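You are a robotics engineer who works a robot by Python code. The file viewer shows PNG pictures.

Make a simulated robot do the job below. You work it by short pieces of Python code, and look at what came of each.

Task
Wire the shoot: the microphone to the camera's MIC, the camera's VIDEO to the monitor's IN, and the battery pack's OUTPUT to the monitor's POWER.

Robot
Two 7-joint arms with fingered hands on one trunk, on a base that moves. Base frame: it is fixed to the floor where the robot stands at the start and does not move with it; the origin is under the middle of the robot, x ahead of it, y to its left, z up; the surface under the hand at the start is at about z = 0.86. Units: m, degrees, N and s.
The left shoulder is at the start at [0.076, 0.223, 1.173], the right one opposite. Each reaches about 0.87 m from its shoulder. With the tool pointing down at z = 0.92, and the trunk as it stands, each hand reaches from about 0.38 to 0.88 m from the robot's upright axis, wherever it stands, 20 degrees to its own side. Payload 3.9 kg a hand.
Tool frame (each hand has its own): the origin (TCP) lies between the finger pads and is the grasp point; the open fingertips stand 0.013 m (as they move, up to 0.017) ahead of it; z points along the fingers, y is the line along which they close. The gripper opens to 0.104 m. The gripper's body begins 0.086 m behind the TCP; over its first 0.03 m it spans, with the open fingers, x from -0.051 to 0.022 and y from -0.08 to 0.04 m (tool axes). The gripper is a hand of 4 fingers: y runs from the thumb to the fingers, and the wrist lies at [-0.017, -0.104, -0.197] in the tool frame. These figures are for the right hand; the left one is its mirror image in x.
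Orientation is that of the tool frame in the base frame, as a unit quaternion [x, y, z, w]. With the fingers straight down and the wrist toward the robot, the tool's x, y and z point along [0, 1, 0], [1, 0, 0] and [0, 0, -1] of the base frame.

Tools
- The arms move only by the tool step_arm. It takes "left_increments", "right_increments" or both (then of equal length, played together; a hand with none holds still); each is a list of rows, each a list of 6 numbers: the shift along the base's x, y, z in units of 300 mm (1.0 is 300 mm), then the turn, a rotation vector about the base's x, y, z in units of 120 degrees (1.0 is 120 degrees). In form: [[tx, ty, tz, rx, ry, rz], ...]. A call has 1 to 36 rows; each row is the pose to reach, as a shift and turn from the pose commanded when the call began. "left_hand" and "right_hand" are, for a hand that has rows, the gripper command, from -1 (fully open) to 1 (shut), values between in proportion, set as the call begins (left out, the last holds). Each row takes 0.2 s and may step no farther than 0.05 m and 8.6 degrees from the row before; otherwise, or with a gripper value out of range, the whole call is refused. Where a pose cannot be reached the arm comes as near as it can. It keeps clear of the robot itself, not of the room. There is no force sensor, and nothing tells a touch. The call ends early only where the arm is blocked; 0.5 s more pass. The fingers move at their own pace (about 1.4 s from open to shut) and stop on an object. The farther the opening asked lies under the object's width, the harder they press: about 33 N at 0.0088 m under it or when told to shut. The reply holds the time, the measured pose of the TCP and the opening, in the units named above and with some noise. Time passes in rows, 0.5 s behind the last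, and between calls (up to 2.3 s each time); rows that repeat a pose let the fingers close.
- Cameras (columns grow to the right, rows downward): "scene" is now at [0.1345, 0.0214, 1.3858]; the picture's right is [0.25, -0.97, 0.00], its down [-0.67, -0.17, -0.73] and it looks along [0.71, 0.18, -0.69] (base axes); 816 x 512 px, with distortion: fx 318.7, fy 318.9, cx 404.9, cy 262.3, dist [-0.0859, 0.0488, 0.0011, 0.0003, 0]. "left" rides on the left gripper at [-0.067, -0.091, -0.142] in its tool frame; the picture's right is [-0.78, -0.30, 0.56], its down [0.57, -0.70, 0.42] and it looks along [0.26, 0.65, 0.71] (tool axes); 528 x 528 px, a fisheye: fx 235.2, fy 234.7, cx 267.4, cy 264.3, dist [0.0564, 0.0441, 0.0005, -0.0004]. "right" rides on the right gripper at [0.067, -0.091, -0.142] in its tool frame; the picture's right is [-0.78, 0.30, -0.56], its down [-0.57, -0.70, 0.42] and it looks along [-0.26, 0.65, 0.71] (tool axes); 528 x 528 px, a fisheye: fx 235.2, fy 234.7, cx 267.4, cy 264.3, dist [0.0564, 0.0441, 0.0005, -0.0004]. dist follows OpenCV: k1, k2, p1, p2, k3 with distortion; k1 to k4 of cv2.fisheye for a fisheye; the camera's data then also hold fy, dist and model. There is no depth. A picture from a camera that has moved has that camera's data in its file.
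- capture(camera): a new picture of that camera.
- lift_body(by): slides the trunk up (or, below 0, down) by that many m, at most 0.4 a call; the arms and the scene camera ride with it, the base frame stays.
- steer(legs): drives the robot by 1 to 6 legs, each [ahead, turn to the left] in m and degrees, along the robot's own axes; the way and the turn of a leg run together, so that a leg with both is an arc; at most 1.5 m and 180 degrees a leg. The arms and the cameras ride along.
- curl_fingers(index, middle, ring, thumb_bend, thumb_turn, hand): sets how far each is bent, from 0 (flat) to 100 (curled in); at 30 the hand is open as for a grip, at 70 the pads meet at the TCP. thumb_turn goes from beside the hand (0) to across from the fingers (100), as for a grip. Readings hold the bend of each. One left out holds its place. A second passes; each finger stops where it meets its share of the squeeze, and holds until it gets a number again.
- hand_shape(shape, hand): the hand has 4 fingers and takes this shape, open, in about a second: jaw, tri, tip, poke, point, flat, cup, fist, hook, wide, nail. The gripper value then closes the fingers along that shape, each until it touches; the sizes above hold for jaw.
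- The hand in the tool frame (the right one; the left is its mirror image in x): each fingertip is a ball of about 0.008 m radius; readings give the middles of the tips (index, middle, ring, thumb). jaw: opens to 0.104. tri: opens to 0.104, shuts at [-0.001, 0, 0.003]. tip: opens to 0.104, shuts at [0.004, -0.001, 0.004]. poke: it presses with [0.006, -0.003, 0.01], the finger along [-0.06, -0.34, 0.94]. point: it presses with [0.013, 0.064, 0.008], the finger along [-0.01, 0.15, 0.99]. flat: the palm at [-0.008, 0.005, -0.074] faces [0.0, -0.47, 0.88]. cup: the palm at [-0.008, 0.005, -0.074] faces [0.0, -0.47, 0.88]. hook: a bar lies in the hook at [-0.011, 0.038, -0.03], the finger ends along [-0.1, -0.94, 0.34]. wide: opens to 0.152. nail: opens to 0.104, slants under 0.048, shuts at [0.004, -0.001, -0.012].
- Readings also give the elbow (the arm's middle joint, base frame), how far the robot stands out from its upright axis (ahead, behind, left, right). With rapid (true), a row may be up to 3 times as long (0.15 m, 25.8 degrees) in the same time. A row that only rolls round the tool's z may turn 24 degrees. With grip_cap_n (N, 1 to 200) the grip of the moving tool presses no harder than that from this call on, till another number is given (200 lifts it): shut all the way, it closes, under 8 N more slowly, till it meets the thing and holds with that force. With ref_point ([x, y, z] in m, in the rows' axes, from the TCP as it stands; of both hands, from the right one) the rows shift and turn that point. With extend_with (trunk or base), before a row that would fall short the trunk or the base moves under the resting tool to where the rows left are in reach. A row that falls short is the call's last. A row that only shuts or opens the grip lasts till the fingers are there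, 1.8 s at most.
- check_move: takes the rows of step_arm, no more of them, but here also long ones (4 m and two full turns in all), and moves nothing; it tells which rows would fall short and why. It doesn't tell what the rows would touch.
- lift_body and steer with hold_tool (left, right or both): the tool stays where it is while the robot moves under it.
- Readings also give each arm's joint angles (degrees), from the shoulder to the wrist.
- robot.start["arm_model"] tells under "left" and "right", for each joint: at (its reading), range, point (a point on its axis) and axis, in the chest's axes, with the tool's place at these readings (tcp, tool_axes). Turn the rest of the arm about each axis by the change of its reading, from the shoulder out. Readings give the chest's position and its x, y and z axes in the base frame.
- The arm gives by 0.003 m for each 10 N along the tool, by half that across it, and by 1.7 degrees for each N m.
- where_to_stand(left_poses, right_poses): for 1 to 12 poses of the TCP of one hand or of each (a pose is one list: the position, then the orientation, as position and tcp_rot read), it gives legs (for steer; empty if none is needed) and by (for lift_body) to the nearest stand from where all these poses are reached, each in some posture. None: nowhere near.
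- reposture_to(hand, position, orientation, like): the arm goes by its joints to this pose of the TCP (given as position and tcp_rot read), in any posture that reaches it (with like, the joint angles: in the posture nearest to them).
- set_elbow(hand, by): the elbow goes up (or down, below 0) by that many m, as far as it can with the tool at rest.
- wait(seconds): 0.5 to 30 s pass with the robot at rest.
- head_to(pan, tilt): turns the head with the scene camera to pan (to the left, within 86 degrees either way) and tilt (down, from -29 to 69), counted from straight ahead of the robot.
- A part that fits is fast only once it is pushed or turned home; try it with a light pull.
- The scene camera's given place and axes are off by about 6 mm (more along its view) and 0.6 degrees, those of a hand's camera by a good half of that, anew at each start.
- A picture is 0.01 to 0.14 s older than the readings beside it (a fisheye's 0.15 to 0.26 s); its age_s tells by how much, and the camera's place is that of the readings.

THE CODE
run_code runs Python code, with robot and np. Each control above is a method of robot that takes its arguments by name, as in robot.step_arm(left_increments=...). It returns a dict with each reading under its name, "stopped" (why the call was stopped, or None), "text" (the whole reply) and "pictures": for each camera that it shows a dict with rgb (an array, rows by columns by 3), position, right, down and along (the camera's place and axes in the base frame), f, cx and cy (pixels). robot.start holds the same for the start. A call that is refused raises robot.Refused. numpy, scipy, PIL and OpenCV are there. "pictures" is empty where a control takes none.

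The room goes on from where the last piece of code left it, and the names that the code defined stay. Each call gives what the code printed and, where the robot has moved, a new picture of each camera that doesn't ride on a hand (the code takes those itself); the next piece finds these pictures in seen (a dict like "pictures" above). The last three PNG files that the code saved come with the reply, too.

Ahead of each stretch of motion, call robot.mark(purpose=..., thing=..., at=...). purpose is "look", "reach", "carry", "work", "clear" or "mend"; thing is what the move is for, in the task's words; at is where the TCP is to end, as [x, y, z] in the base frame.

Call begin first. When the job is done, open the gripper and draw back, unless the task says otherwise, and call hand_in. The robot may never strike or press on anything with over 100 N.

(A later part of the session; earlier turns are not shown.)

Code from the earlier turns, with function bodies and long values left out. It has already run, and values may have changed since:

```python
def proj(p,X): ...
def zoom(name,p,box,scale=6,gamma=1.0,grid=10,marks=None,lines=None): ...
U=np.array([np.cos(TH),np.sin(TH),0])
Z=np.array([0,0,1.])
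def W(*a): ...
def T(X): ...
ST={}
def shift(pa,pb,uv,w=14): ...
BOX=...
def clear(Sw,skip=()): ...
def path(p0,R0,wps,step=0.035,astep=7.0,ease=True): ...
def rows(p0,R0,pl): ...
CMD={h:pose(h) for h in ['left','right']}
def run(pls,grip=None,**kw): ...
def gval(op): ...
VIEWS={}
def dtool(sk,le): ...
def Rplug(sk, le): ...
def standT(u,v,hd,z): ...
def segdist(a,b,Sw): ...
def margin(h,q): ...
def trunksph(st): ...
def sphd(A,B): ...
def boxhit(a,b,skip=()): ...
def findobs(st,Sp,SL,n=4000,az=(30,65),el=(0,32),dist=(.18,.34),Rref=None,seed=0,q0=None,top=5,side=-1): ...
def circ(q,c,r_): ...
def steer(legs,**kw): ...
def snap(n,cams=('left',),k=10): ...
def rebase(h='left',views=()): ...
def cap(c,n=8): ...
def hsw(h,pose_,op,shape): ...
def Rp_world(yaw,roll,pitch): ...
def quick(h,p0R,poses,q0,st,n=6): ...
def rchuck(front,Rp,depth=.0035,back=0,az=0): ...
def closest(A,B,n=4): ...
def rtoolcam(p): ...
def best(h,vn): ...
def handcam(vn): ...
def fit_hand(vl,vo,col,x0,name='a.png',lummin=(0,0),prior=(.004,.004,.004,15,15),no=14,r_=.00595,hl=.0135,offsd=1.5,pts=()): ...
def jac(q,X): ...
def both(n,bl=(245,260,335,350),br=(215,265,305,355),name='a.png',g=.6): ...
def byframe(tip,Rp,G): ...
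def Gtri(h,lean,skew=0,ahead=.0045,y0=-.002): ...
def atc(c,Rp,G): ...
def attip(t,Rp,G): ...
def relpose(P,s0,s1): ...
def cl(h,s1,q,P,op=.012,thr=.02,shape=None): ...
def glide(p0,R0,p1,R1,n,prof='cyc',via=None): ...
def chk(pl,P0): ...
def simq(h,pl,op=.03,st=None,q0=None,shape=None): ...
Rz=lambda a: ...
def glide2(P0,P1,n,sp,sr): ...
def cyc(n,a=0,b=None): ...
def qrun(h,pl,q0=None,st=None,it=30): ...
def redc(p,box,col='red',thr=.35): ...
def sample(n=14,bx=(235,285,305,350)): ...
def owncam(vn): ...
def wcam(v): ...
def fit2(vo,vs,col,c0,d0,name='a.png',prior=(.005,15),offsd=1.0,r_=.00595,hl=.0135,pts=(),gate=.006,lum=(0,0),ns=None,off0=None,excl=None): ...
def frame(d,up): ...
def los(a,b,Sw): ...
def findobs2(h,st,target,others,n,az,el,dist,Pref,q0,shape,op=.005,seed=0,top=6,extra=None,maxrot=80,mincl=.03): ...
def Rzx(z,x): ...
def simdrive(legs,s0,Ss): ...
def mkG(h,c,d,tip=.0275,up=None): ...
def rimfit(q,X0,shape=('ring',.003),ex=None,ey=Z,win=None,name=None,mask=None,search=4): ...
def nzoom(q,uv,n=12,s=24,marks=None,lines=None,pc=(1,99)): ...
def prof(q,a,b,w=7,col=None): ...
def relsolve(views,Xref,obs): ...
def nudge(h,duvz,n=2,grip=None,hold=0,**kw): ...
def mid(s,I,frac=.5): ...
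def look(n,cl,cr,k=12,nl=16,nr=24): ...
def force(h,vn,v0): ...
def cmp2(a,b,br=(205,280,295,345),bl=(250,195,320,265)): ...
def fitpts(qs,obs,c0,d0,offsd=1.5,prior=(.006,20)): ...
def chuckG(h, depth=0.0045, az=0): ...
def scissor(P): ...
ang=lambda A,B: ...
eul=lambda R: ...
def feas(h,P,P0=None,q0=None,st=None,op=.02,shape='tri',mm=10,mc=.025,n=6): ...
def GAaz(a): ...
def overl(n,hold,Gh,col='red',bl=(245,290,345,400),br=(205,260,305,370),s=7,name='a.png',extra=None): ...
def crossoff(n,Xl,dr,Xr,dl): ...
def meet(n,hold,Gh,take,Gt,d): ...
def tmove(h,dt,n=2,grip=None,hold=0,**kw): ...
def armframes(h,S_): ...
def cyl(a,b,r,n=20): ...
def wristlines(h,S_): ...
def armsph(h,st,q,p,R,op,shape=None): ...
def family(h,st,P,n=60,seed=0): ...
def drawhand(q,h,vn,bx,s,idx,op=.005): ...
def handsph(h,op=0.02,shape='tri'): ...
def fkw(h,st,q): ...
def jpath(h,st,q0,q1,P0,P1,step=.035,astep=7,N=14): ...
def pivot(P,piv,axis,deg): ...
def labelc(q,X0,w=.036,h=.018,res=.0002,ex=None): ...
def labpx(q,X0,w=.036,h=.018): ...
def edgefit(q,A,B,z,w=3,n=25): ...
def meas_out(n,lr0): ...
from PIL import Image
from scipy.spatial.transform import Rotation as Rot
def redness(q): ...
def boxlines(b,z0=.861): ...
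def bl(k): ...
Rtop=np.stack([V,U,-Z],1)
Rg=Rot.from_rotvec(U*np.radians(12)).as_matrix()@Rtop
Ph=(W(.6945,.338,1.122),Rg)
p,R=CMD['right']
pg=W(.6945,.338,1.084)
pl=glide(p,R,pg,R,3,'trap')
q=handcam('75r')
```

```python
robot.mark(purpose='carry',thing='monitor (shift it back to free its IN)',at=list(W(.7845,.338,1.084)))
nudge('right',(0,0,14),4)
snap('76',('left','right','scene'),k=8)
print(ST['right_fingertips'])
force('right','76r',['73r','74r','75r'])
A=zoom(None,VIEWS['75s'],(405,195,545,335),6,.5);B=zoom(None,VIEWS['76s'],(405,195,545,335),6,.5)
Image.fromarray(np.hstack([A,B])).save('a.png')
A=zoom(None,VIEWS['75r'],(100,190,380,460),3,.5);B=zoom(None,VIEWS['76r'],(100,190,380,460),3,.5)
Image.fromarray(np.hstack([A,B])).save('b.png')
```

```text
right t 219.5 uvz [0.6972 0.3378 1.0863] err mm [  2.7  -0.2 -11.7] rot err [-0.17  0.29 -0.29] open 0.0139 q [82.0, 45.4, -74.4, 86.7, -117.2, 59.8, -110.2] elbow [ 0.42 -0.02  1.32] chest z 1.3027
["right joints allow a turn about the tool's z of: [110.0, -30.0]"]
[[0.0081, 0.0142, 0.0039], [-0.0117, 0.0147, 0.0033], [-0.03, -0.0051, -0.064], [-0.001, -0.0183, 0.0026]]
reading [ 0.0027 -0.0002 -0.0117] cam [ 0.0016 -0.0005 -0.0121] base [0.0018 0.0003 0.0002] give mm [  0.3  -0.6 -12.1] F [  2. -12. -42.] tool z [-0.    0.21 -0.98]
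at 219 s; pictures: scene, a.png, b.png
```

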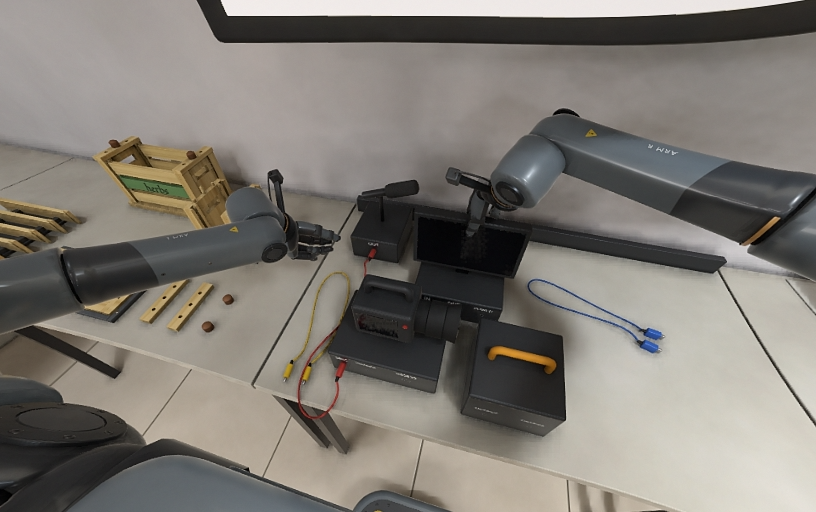

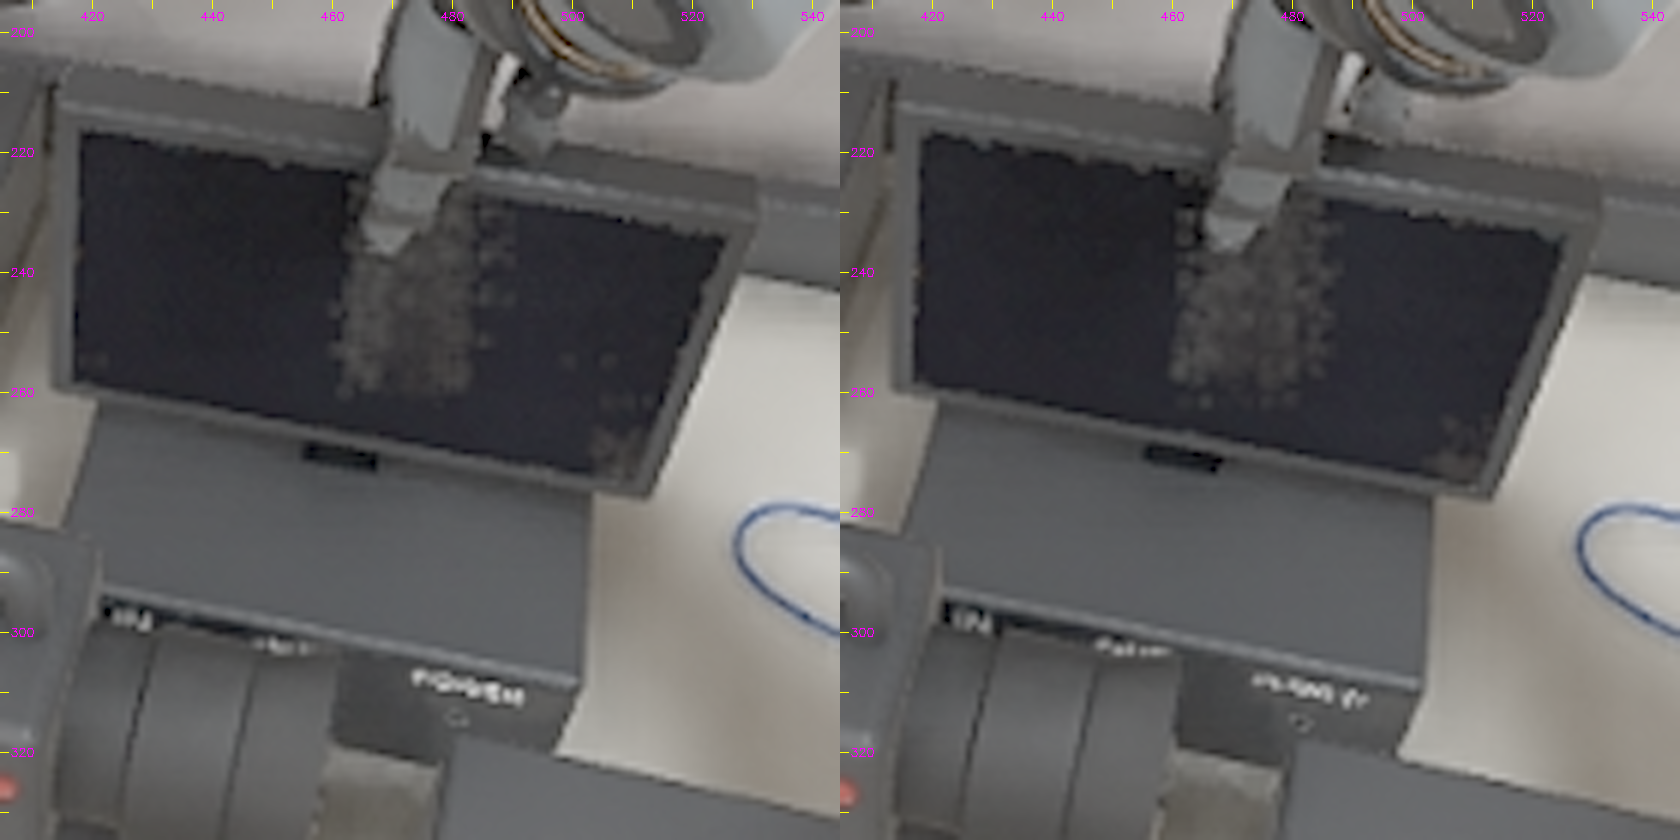

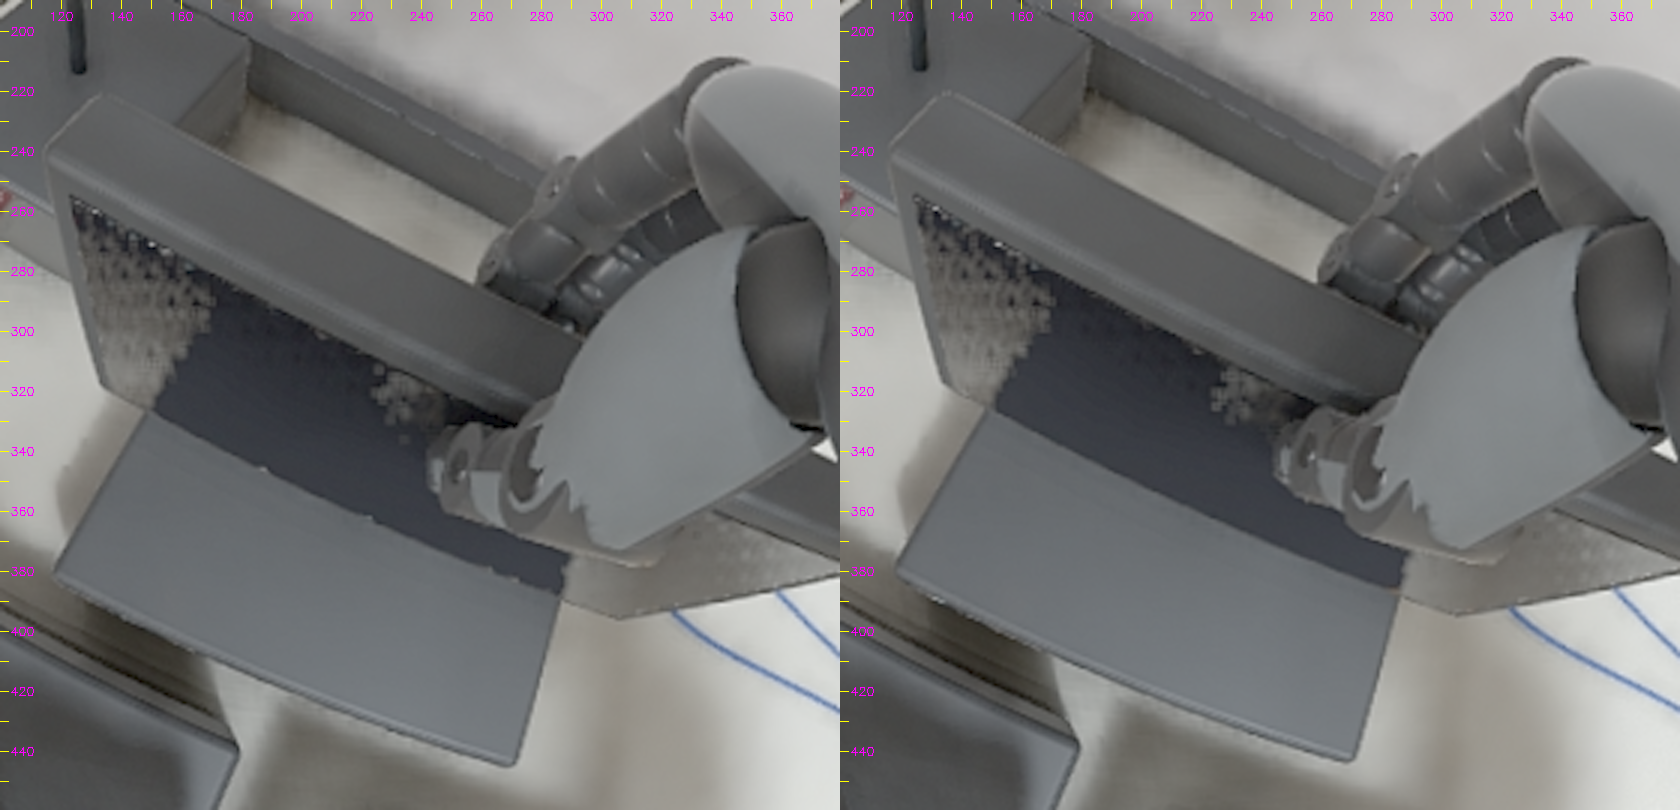

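```python
nudge('right',(4.5,0,0),2)
snap('77',('left','right','scene'),k=8)
print(ST['right_fingertips'])
force('right','77r',['73r','74r','75r'])
A=zoom(None,VIEWS['76s'],(405,195,545,335),6,.5);B=zoom(None,VIEWS['77s'],(405,195,545,335),6,.5)
Image.fromarray(np.hstack([A,B])).save('a.png')
for c,bxs in (('r',[(115,215,175,275),(110,360,150,400),(250,420,290,455),(140,420,190,460),(20,230,80,300),(380,420,430,470)]),):
    for bx in bxs:
        try: print(bx,np.round(shift(VIEWS['76'+c],VIEWS['77'+c],bx),2),np.round(shift(VIEWS['75'+c],VIEWS['76'+c],bx),2))
        except Exception as e: print(e)
```

```text
right t 220.1 uvz [0.699  0.3379 1.0862] err mm [ -0.   -0.1 -11.8] rot err [-0.26  0.36 -0.29] open 0.0138 q [82.0, 45.0, -74.3, 85.6, -116.8, 59.5, -110.9] elbow [ 0.43 -0.01  1.32] chest z 1.3025
["right joints allow a turn about the tool's z of: [100.0, -30.0]"]
[[0.0081, 0.0142, 0.0039], [-0.0117, 0.0147, 0.0033], [-0.03, -0.0051, -0.064], [-0.001, -0.0183, 0.0026]]
reading [-0.     -0.0001 -0.0118] cam [ 0.0003 -0.     -0.0118] base [0.0018 0.0003 0.0002] give mm [ -1.7  -0.3 -12. ] F [-11. -10. -42.] tool z [-0.01  0.2  -0.98]
(115, 215, 175, 275) [-1.02  1.41] [ 0.62 -0.46]
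(110, 360, 150, 400) [-0.6   1.18] [ 0.35 -0.93]
(250, 420, 290, 455) [-7.   -6.79] [ 1.05 -0.97]
(140, 420, 190, 460) [-0.09  2.16] [ 0.92 -1.02]
(20, 230, 80, 300) [-0.9   1.58] [ 1.37 -1.38]
(380, 420, 430, 470) [-0.4   1.15] [-1.18 -1.16]
at 220 s; pictures: scene, a.png
```

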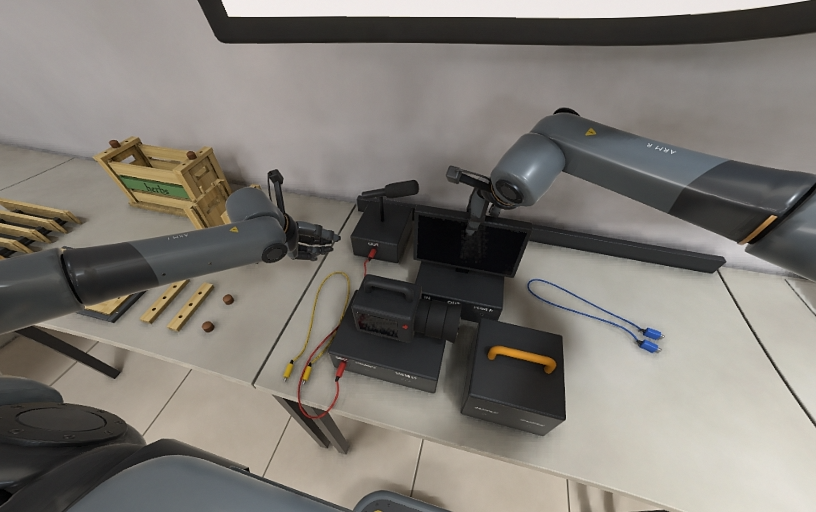

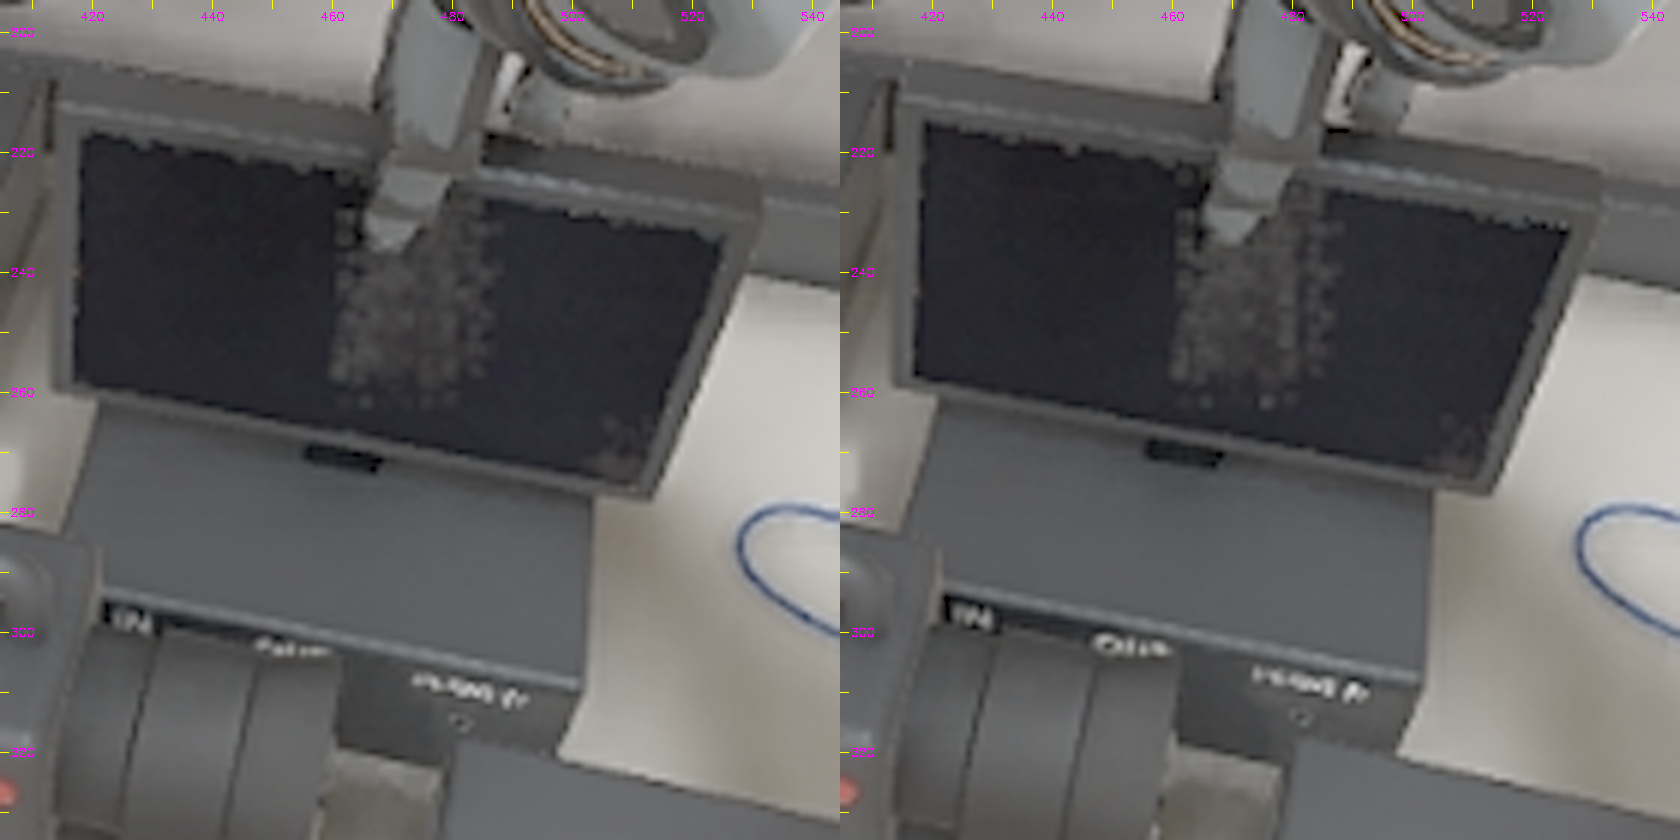

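```python
for uv in [(416,210),(529,226),(500,308),(422,295),(481,314),(478,320),(531,282),(375,245),(560,336),(408,325)]:
    print(uv,np.round(shift(VIEWS['76s'],VIEWS['77s'],uv,7),2),np.round(shift(VIEWS['75s'],VIEWS['76s'],uv,7),2))
BOX0={k:list(v) for k,v in BOX.items()}
BOX['screen']=[.6825,.7035,.226,.449,.955,1.100];BOX0['screen']=list(BOX['screen'])
def setmon(du):
    for k in('mon','screen'):
        BOX[k]=list(BOX0[k]);BOX[k][0]+=du;BOX[k][1]+=du
def Ggen(h,fwd,lean,front=.010,hl=.0135,nose=.0095,zoff=0.):
    """fwd 'i' index forward, 'r' ring forward; front = body front ahead of the leading finger's centre"""
    sg=1 if h=='right' else -1;s=sg*(1 if fwd=='i' else -1);L_=np.radians(lean)
    d=np.array([s*np.cos(L_),0,np.sin(L_)]);up=np.array([s*np.sin(L_),0,-np.cos(L_)])
    ti=np.array([sg*.0081,0,.0039]);tm=np.array([-sg*.0115,0,.0039]);mid=(ti+tm)/2
    lead=max(ti@d,tm@d)-mid@d
    c=mid+(lead+front-hl)*d-zoff*up
    return dict(c=c,Rp=np.stack([d,np.cross(up,d),up],1),tip=hl+nose,hl=hl,nose=nose)
def cl2(Sw,skip=()):
    r=clear(Sw,skip=('lens',)+tuple(skip));P=T(Sw[:,:3]);b=BOX['lens']
    rr=np.hypot(P[:,0]-.506,P[:,2]-.9965)-.040;dv=np.maximum(0,np.maximum(b[2]-P[:,1],P[:,1]-b[3]))
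    d=np.hypot(np.maximum(rr,0),dv)-Sw[:,3];r['lens']=(d.min(),int(d.argmin()));return r
def sockclear(h,G,X,roll,op,yaw=0):
    Rp=Rp_world(yaw,roll,0);out=(9,None)
    for back in(0,G['nose']+.004):
        P=atc(X-(G['hl']+back)*Rp[:,0],Rp,G);S_=hsw(h,P,op,'tri')
        S_=np.delete(S_,[0,10,5,1,11],0) if back==0 else S_
        for k,(d,j) in cl2(S_).items():
            if d<out[0]: out=(round(float(d),3),k,j,back>0)
    return out
for du in(.046,.08):
    setmon(du);print('du',du)
    for nm,v,op,hl,rolls in(('IN',.405,.022,.015,(0,)),('POWER',.275,.012,.0135,(-45,-20,0,20,45))):
        for h in('right','left'):
            for fwd in'ir':
                res=[]
                for lean in(3,12,20,30):
                    G=Ggen(h,fwd,lean,hl=hl);res.append((lean,[(r,)+sockclear(h,G,W(.616+du,v,.897),r,op)[:2] for r in rolls]))
                print(nm,h,fwd,' | '.join('%d: '%l+' '.join('%d:%d%s'%(r,d*1e3,k[:3]) for r,d,k in x) for l,x in res))
setmon(0)
```

```text
(416, 210) [ 0.08 -0.8 ] [0.16 0.01]
(529, 226) [ 0.12 -0.99] [ 0.5  -0.11]
(500, 308) [ 0.1  -0.87] [0.39 0.41]
(422, 295) [ 0.12 -0.95] [0.09 0.43]
(481, 314) [nan nan] [-1.08  0.21]
(478, 320) [-0.16 -0.65] [0.52 0.53]
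(531, 282) [-0.32 -0.04] [0.52 0.28]
(375, 245) [-0.09  0.06] [-0.1  -0.03]
(560, 336) [-0.36 -0.27] [0.61 0.7 ]
(408, 325) [ 0.16 -0.22] [-0.06  0.82]
du 0.046
IN right i 3: 0:-2mon | 12: 0:-6cam | 20: 0:-23cam | 30: 0:-36cam
IN right r 3: 0:-1mon | 12: 0:-15len | 20: 0:-15len | 30: 0:-15len
IN left i 3: 0:-1mon | 12: 0:-6cam | 20: 0:-10cam | 30: 0:-33len
IN left r 3: 0:-21cam | 12: 0:-22cam | 20: 0:-22cam | 30: 0:-22cam
POWER right i 3: -45:1scr -20:1scr 0:-1mon 20:1scr 45:-7mon | 12: -45:1bat -20:3bat 0:4bat 20:-14cam 45:-21cam | 20: -45:-9bat -20:-9bat 0:-8bat 20:-38cam 45:-38cam | 30: -45:-21bat -20:-21bat 0:-33len 20:-38cam 45:-34cam
POWER right r 3: -45:-10mon -20:0mon 0:-1mon 20:-10mon 45:-10mon | 12: -45:-8mon -20:0bat 0:3mon 20:-8mon 45:-10mon | 20: -45:-16bat -20:-14bat 0:0bat 20:-4mon 45:-10cam | 30: -45:-29bat -20:-22bat 0:-22bat 20:-5bat 45:-10cam
POWER left i 3: -45:7mon -20:4mon 0:-1mon 20:-1mon 45:-5cam | 12: -45:-12bat -20:-1bat 0:4bat 20:5mon 45:-13cam | 20: -45:-31bat -20:-16bat 0:-8bat 20:-4bat 45:-9cam | 30: -45:-36bat -20:-26bat 0:-21bat 20:-13bat 45:-23len
POWER left r 3: -45:-10mon -20:-9mon 0:-1mon 20:-21cam 45:-21cam | 12: -45:-8mon -20:-7mon 0:-21len 20:-22cam 45:-22cam | 20: -45:-2mon -20:-16len 0:-22len 20:-22cam 45:-22cam | 30: -45:-1bat -20:-22len 0:-22len 20:-38cam 45:-38cam
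du 0.08
IN right i 3: 0:-2mon | 12: 0:5mon | 20: 0:9cam | 30: 0:-21cam
IN right r 3: 0:-1mon | 12: 0:3mon | 20: 0:-15len | 30: 0:-15len
IN left i 3: 0:-1mon | 12: 0:5mon | 20: 0:10mon | 30: 0:-4len
IN left r 3: 0:-1mon | 12: 0:-9cam | 20: 0:-22cam | 30: 0:-22cam
POWER right i 3: -45:1scr -20:1scr 0:-1mon 20:1scr 45:-7mon | 12: -45:10mon -20:6mon 0:5mon 20:9mon 45:-4cam | 20: -45:13mon -20:11mon 0:10mon 20:-6cam 45:-19cam | 30: -45:2bat -20:5bat 0:-9cam 20:-36cam 45:-32cam
POWER right r 3: -45:-10mon -20:0mon 0:-1mon 20:-10mon 45:-10mon | 12: -45:-8mon -20:0bat 0:3mon 20:-8mon 45:-10mon | 20: -45:-16bat -20:-14bat 0:7mon 20:-4mon 45:-5mon | 30: -45:-22bat -20:-22bat 0:4bat 20:5mon 45:3mon
POWER left i 3: -45:7mon -20:4mon 0:-1mon 20:-1mon 45:-4mon | 12: -45:10mon -20:9mon 0:5mon 20:5mon 45:5mon | 20: -45:0bat -20:13mon 0:10mon 20:10mon 45:7cam | 30: -45:-24bat -20:-8bat 0:3bat 20:5bat 45:3len
POWER left r 3: -45:-10mon -20:-9mon 0:-1mon 20:0mon 45:-21cam | 12: -45:-8mon -20:-7mon 0:3mon 20:-9cam 45:-22cam | 20: -45:-2mon -20:-3mon 0:-20len 20:-22cam 45:-22cam | 30: -45:7mon -20:-22len 0:-22len 20:-18cam 45:-22cam
at 220 s; pictures: none, as the robot has not moved
```

```python
def Rroll(a): return Rot.from_rotvec(U*np.radians(a)).as_matrix()@Rtop
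for rl in(15,25,35):
    RL=Rroll(-rl);p,R=CMD['left']
    wps=[(W(.68,.52,1.135),Rot.from_rotvec(Rot.from_matrix(RL@R.T).as_rotvec()*.65).as_matrix()@R),(W(.6935,.432,1.122),RL),(W(.6935,.421,1.082),RL),(W(.6935,.421,1.10),RL),(W(.7935,.421,1.10),RL)]
    pl=path(p,R,wps,step=.035,astep=8)
    SL,q=simq('left',pl,op=.05);print([round(float(clear(s)['cabinet'][0]),3) for s in SL])
    RR=Rroll(rl);p,R=CMD['right']
    plr=path(p,R,[(W(.6935,.255,1.082),RR),(W(.6935,.255,1.10),RR),(W(.7935,.255,1.10),RR)])
    SR,q=simq('right',plr,op=.05);print([round(float(clear(s)['cabinet'][0]),3) for s in SR],sphd(SL[-1],SR[-1]))
```

```text
left 20 rows err 0.0001 margin 22 q [ 70.  52. -68.  89.  60. -54.  64.] elbow [0.41 0.7  1.29] {'screen': (-0.009, 16, 5)}
[0.133, 0.108, 0.092, 0.081, 0.074, 0.07, 0.066, 0.064, 0.064, 0.065, 0.067, 0.071, 0.074, 0.077, 0.091, 0.089, 0.089, 0.089, 0.089, 0.089]
right 8 rows err 0.0000 margin 35 q [  79.   46.  -72.   65. -102.   50. -137.] elbow [ 0.42 -0.02  1.31] {'screen': (-0.009, 4, 5)}
[0.068, 0.078, 0.089, 0.083, 0.078, 0.077, 0.077, 0.078] 0.0638984597600816
left 19 rows err 0.0000 margin 21 q [ 67.  55. -66.  90.  66. -45.  64.] elbow [0.39 0.71 1.28] {'screen': (-0.009, 15, 5)}
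[0.133, 0.109, 0.092, 0.082, 0.075, 0.071, 0.069, 0.067, 0.068, 0.07, 0.073, 0.077, 0.081, 0.095, 0.094, 0.095, 0.094, 0.094, 0.094]
right 9 rows err 0.0000 margin 31 q [  74.   49.  -69.   66.  -94.   43. -141.] elbow [ 0.41 -0.04  1.3 ] {'screen': (-0.007, 5, 5)}
[0.069, 0.083, 0.101, 0.114, 0.105, 0.101, 0.1, 0.1, 0.1] 0.12105715181359739
left 19 rows err 0.0000 margin 21 q [ 65.  57. -66.  90.  73. -36.  62.] elbow [0.38 0.72 1.28] {'screen': (-0.009, 15, 5)}
[0.134, 0.111, 0.095, 0.084, 0.078, 0.074, 0.072, 0.071, 0.072, 0.074, 0.078, 0.082, 0.085, 0.102, 0.099, 0.1, 0.098, 0.098, 0.097]
right 9 rows err 0.0001 margin 25 q [  67.   50.  -64.   66.  -85.   37. -147.] elbow [ 0.4  -0.05  1.27] {'screen': (-0.009, 5, 5)}
[0.072, 0.094, 0.117, 0.138, 0.133, 0.13, 0.128, 0.129, 0.13] 0.13099465254040282
at 220 s; pictures: none, as the robot has not moved
```

```python
robot.mark(purpose='reach',thing='monitor (two hands, it is heavy)',at=list(W(.6935,.256,1.082)))
p,R=CMD['right']
run({'right':[(p+W(np.array(d)*1e-3),R) for d in[(-3,0,-2),(-4.5,0,-8),(-4.5,0,-14)]]})
RL=Rroll(-15);RR=Rroll(15)
p,R=CMD['left']
pll=path(p,R,[(W(.675,.53,1.135),Rot.from_rotvec(Rot.from_matrix(RL@R.T).as_rotvec()*.65).as_matrix()@R),(W(.6935,.430,1.122),RL)],step=.035,astep=8)
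p,R=CMD['right']
plr=[(p,R)]*3+glide(p,R,W(.6935,.256,1.082),RR,7,'trap',via=[0,0,.003])
SL,_=simq('left',pll,op=.05);SR,_=simq('right',plr+[plr[-1]]*(len(pll)-len(plr)),op=.04)
print([round(float(sphd(a,b)),3) for a,b in zip(SL,SR)],chk(pll,CMD['left']))
run({'left':pll,'right':plr},{'left':gval(.05),'right':gval(.042)})
snap('78',('left','right','scene'),k=5)
ims=[]
for vn in('78l','78r'):
    q=handcam(vn);ims.append(zoom(None,q,(60,140,480,480),2,.5,lines=[proj(q,l) for k in('screen','mon') for l in bl(k)]))
Image.fromarray(np.hstack(ims)).save('a.png')
```

```text
right t 221.2 uvz [0.6963 0.3376 1.0843] err mm [ 1.8 -0.4  0.3] rot err [ 0.23 -0.33 -0.2 ] open 0.0139 q [81.7, 45.1, -74.5, 86.2, -117.8, 58.8, -110.0] elbow [ 0.43 -0.02  1.32] chest z 1.3034
["right joints allow a turn about the tool's z of: [110.0, -30.0]"]
left 16 rows err 0.0001 margin 22 q [ 64.  67. -64. 115.  56. -59.  76.] elbow [0.35 0.76 1.3 ] {'screen': (0.019, 14, 10)}
right 16 rows err 0.0000 margin 46 q [  76.   59.  -73.   93. -112.   51. -118.] elbow [ 0.38 -0.08  1.32] {'screen': (0.007, 0, 5)}
[0.241, 0.232, 0.222, 0.215, 0.216, 0.223, 0.223, 0.223, 0.214, 0.197, 0.175, 0.151, 0.127, 0.102, 0.086, 0.079] (np.float64(0.027), np.float64(7.2))
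left t 225.5 uvz [0.6938 0.4297 1.1216] err mm [ 0.3 -0.3 -0.4] rot err [ 0.36 -0.11  0.06] open 0.0472 q [56.2, 63.6, -55.0, 115.0, 52.9, -64.0, 72.0] elbow [0.35 0.75 1.27] chest z 1.3054
right t 225.5 uvz [0.6936 0.2552 1.0831] err mm [ 0.1 -0.8  1.1] rot err [-0.06 -0.23 -0.23] open 0.0418 q [75.7, 59.1, -73.1, 92.7, -112.7, 51.4, -117.1] elbow [ 0.39 -0.08  1.32] chest z 1.3054
["left joints allow a turn about the tool's z of: [160.0, -120.0]", "right joints allow a turn about the tool's z of: [130.0, -30.0]"]
at 226 s; pictures: scene, a.png
```

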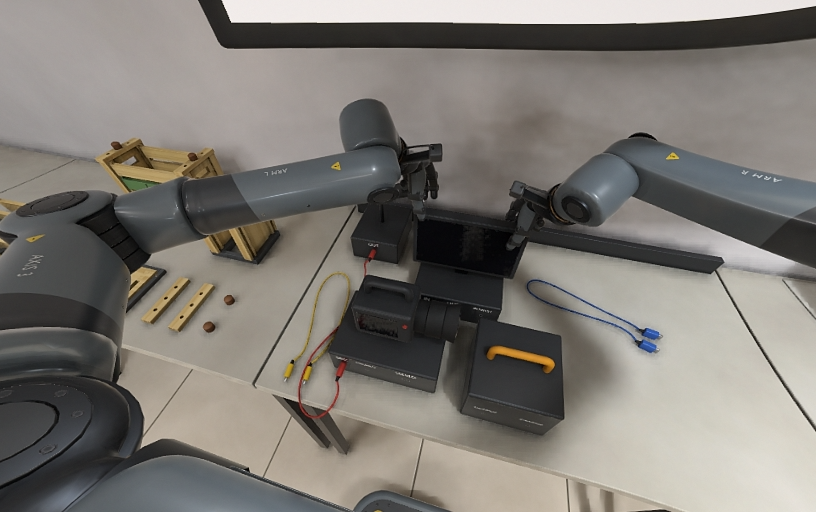

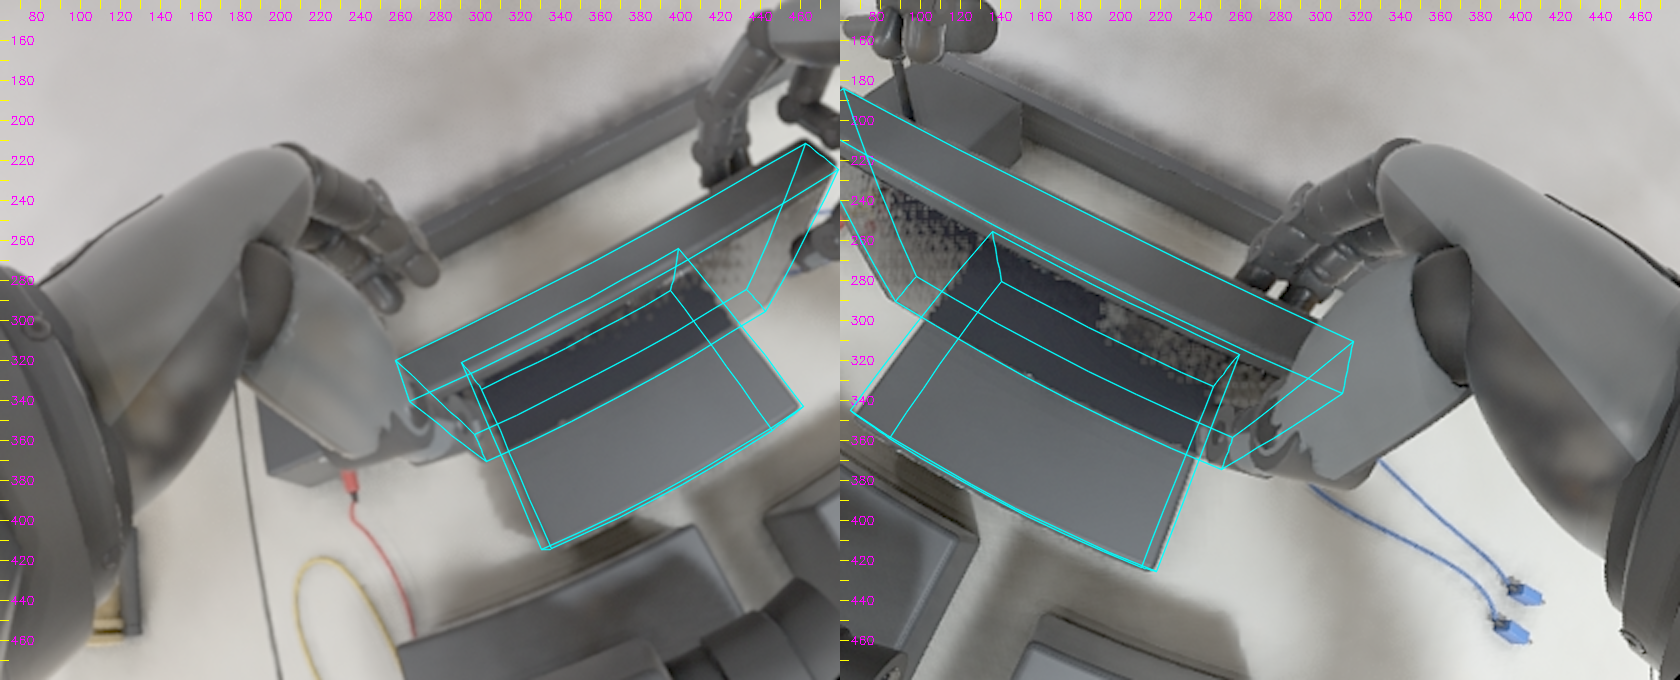

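```python
p,R=CMD['left']
run({'left':glide(p,R,W(.6935,.420,1.082),R,3,'trap')})
snap('79',('left','right'),k=3)
run({'left':[CMD['left']]*1,'right':[CMD['right']]*1},{'left':1.,'right':1.},grip_cap_n=200)
snap('80',('left','right'),k=3)
print(ST['left_fingertips'],ST['right_fingertips'])
def nudge2(duvz,n,**kw):
    d=W(np.array(duvz)*1e-3);return run({h:[(CMD[h][0]+d*(i+1)/n,CMD[h][1]) for i in range(n)] for h in('left','right')},**kw)
robot.mark(purpose='carry',thing='monitor (shift it back to free its IN)',at=list(W(.7935,.256,1.082)))
nudge2((0,0,16),4)
snap('81',('left','right','scene'),k=5)
print(ST['left_fingertips'],ST['right_fingertips'])
force('left','81l',['78l','79l','80l']);force('right','81r',['78r','79r','80r'])
A=zoom(None,VIEWS['78s'],(405,195,545,335),6,.5);B=zoom(None,VIEWS['81s'],(405,195,545,335),6,.5)
Image.fromarray(np.hstack([A,B])).save('a.png')
```

```text
left t 226.6 uvz [0.6936 0.4207 1.0805] err mm [ 0.1  0.7 -1.5] rot err [ 0.36 -0.11  0.06] open 0.0472 q [54.2, 61.1, -59.0, 113.4, 47.2, -60.8, 74.6] elbow [0.35 0.75 1.25] chest z 1.3033
["left joints allow a turn about the tool's z of: [210.0, -120.0]"]
left t 228.7 uvz [0.6933 0.4212 1.08  ] err mm [-0.2  1.2 -2. ] rot err [ 0.26 -0.05 -0.03] open 0.0148 q [54.1, 61.1, -59.0, 113.4, 47.1, -60.7, 74.5] elbow [0.35 0.75 1.25] chest z 1.3033
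right t 228.7 uvz [0.6958 0.2548 1.0817] err mm [ 2.3 -1.2 -0.3] rot err [-0.08 -0.09 -0.05] open 0.0165 q [75.8, 59.1, -73.1, 92.6, -112.6, 51.4, -117.3] elbow [ 0.38 -0.08  1.32] chest z 1.3033
["left joints allow a turn about the tool's z of: [210.0, -120.0]", "right joints allow a turn about the tool's z of: [130.0, -30.0]"]
[[-0.0076, 0.0161, 0.0041], [0.0111, 0.0158, 0.0034], [0.0305, -0.0072, -0.0601], [-0.0002, -0.0178, 0.0029]] [[0.0083, 0.0166, 0.0043], [-0.0109, 0.0162, 0.0044], [-0.0297, -0.0062, -0.0626], [-0.0001, -0.0175, 0.0018]]
left t 231.1 uvz [0.6918 0.421  1.0965] err mm [-1.7  1.  -1.5] rot err [0.34 0.05 0.04] open 0.0137 q [55.2, 62.0, -57.6, 115.0, 49.0, -62.8, 74.5] elbow [0.35 0.75 1.25] chest z 1.3032
right t 231.1 uvz [0.6954 0.2552 1.0992] err mm [ 1.9 -0.8  1.2] rot err [-0.01  0.02 -0.2 ] open 0.0152 q [77.0, 60.5, -72.1, 94.1, -111.0, 53.2, -117.6] elbow [ 0.38 -0.08  1.33] chest z 1.3032
["left joints allow a turn about the tool's z of: [210.0, -120.0]", "right joints allow a turn about the tool's z of: [140.0, -30.0]"]
[[-0.0076, 0.0161, 0.0041], [0.0108, 0.0155, 0.0042], [0.0304, -0.0049, -0.0631], [0.0014, -0.0184, 0.0027]] [[0.0083, 0.0166, 0.0043], [-0.0109, 0.0162, 0.0044], [-0.0296, -0.0047, -0.0643], [-0.0001, -0.0175, 0.0018]]
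reading [-0.0017  0.001  -0.0015] cam [-0.0006  0.0007 -0.0031] base [ 0.0003  0.0006 -0.0015] give mm [-1.4  0.2 -0.8] F [-9.  2. -3.] tool z [-0.   -0.25 -0.97]
reading [ 0.0019 -0.0008  0.0012] cam [ 0.0001 -0.0008  0.0017] base [ 0.0018 -0.0002  0.0008] give mm [-0.7 -0.6  0.6] F [-5. -3.  2.] tool z [ 0.    0.26 -0.97]
at 231 s; pictures: scene, a.png
```

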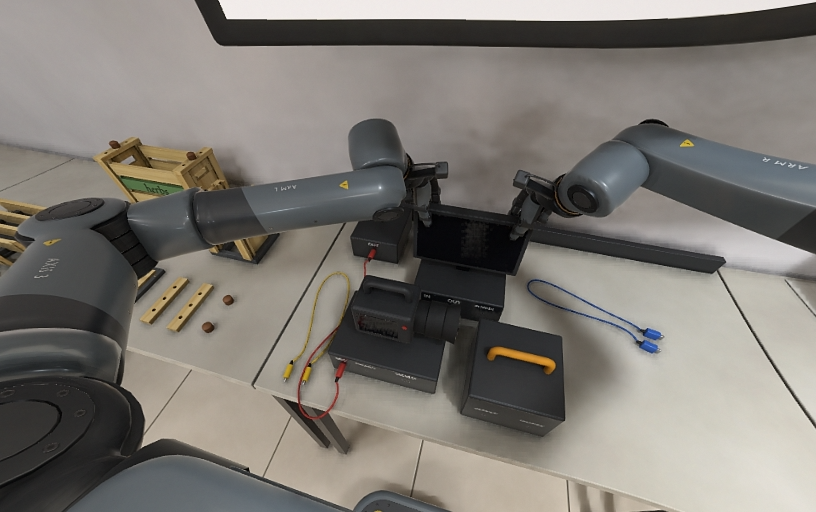

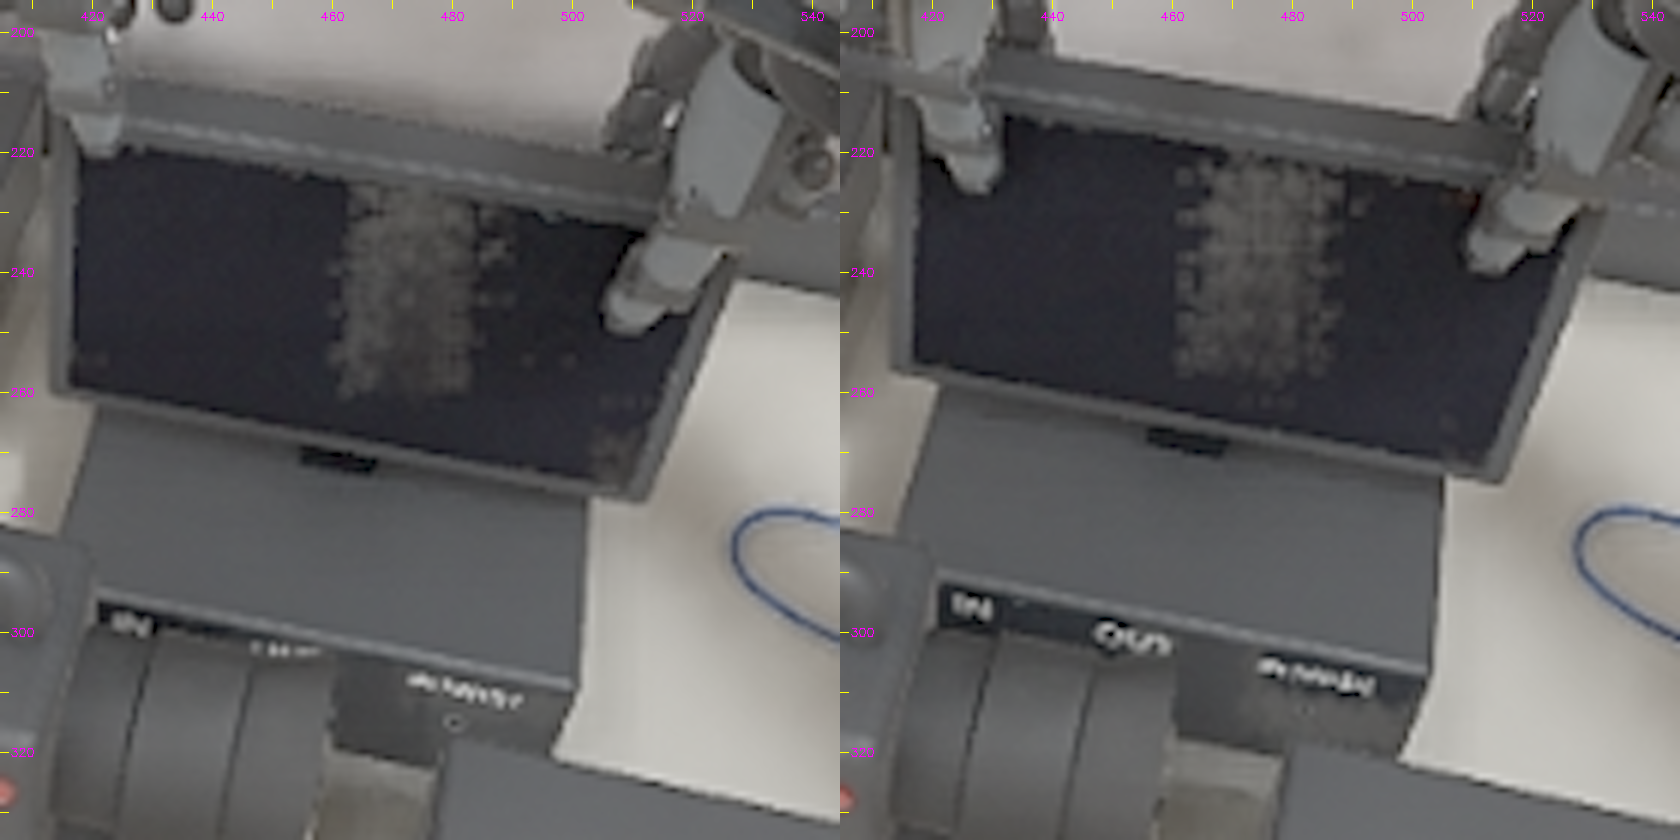

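```python
pls={}
for h in('left','right'):
    p,R=CMD[h];p1=p+U*.095
    pls[h]=glide(p,R,p1,R,10,'cyc')+[(p1-Z*d*1e-3,R) for d in(3,8,12.5,15.5,16.5)]
    simq(h,pls[h],op=.02)
run(pls)
snap('82',('left','right','scene'),k=5)
print(ST['left_fingertips'],ST['right_fingertips'])
force('left','82l',['78l','79l','80l']);force('right','82r',['78r','79r','80r'])
setmon(.095)
ims=[]
for vn in('82l','82r'):
    q=handcam(vn);ims.append(zoom(None,q,(60,140,480,528),2,.5,lines=[proj(q,l) for k in('screen','mon') for l in bl(k)]))
Image.fromarray(np.hstack(ims)).save('a.png')
zoom('b.png',VIEWS['82s'],(380,180,560,340),6,.5);
```

```text
left 15 rows err 0.0000 margin 29 q [ 62.  49. -60.  90.  54. -57.  63.] elbow [0.4  0.7  1.25] {'screen': (-0.009, 2, 5)}
right 15 rows err 0.0000 margin 37 q [  77.   47.  -72.   67. -104.   48. -135.] elbow [ 0.42 -0.03  1.31] {'screen': (-0.009, 2, 5)}
left t 234.3 uvz [0.7884 0.4236 1.0804] err mm [-0.1  3.6 -1.1] rot err [ 0.11 -0.06  0.06] open 0.0134 q [62.4, 49.6, -60.0, 89.8, 54.3, -57.1, 62.2] elbow [0.4  0.7  1.25] chest z 1.3028
right t 234.3 uvz [0.7891 0.2568 1.0846] err mm [0.6 0.8 3.1] rot err [ 0.08 -0.07 -0.05] open 0.0151 q [77.1, 46.7, -71.3, 66.9, -104.4, 49.0, -135.0] elbow [ 0.42 -0.03  1.3 ] chest z 1.3028
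["left joints allow a turn about the tool's z of: [80.0, -90.0]", "right joints allow a turn about the tool's z of: [80.0, -20.0]"]
[[-0.0076, 0.0161, 0.0041], [0.0108, 0.0155, 0.0042], [0.0302, -0.0037, -0.065], [0.0014, -0.0184, 0.0027]] [[0.0083, 0.0166, 0.0043], [-0.0109, 0.0162, 0.0044], [-0.0296, -0.0047, -0.0643], [-0.0001, -0.0175, 0.0018]]
reading [-0.0001  0.0036 -0.0011] cam [-0.0009  0.0014 -0.0008] base [ 0.0003  0.0006 -0.0015] give mm [-0.8  1.8  0.6] F [-5. 11.  0.] tool z [ 0.   -0.26 -0.97]
reading [0.0006 0.0008 0.0031] cam [0.0005 0.0013 0.0015] base [ 0.0018 -0.0002  0.0008] give mm [-1.2  1.3  1.5] F [-8. 10.  6.] tool z [ 0.    0.26 -0.97]
at 234 s; pictures: scene, a.png, b.png
```

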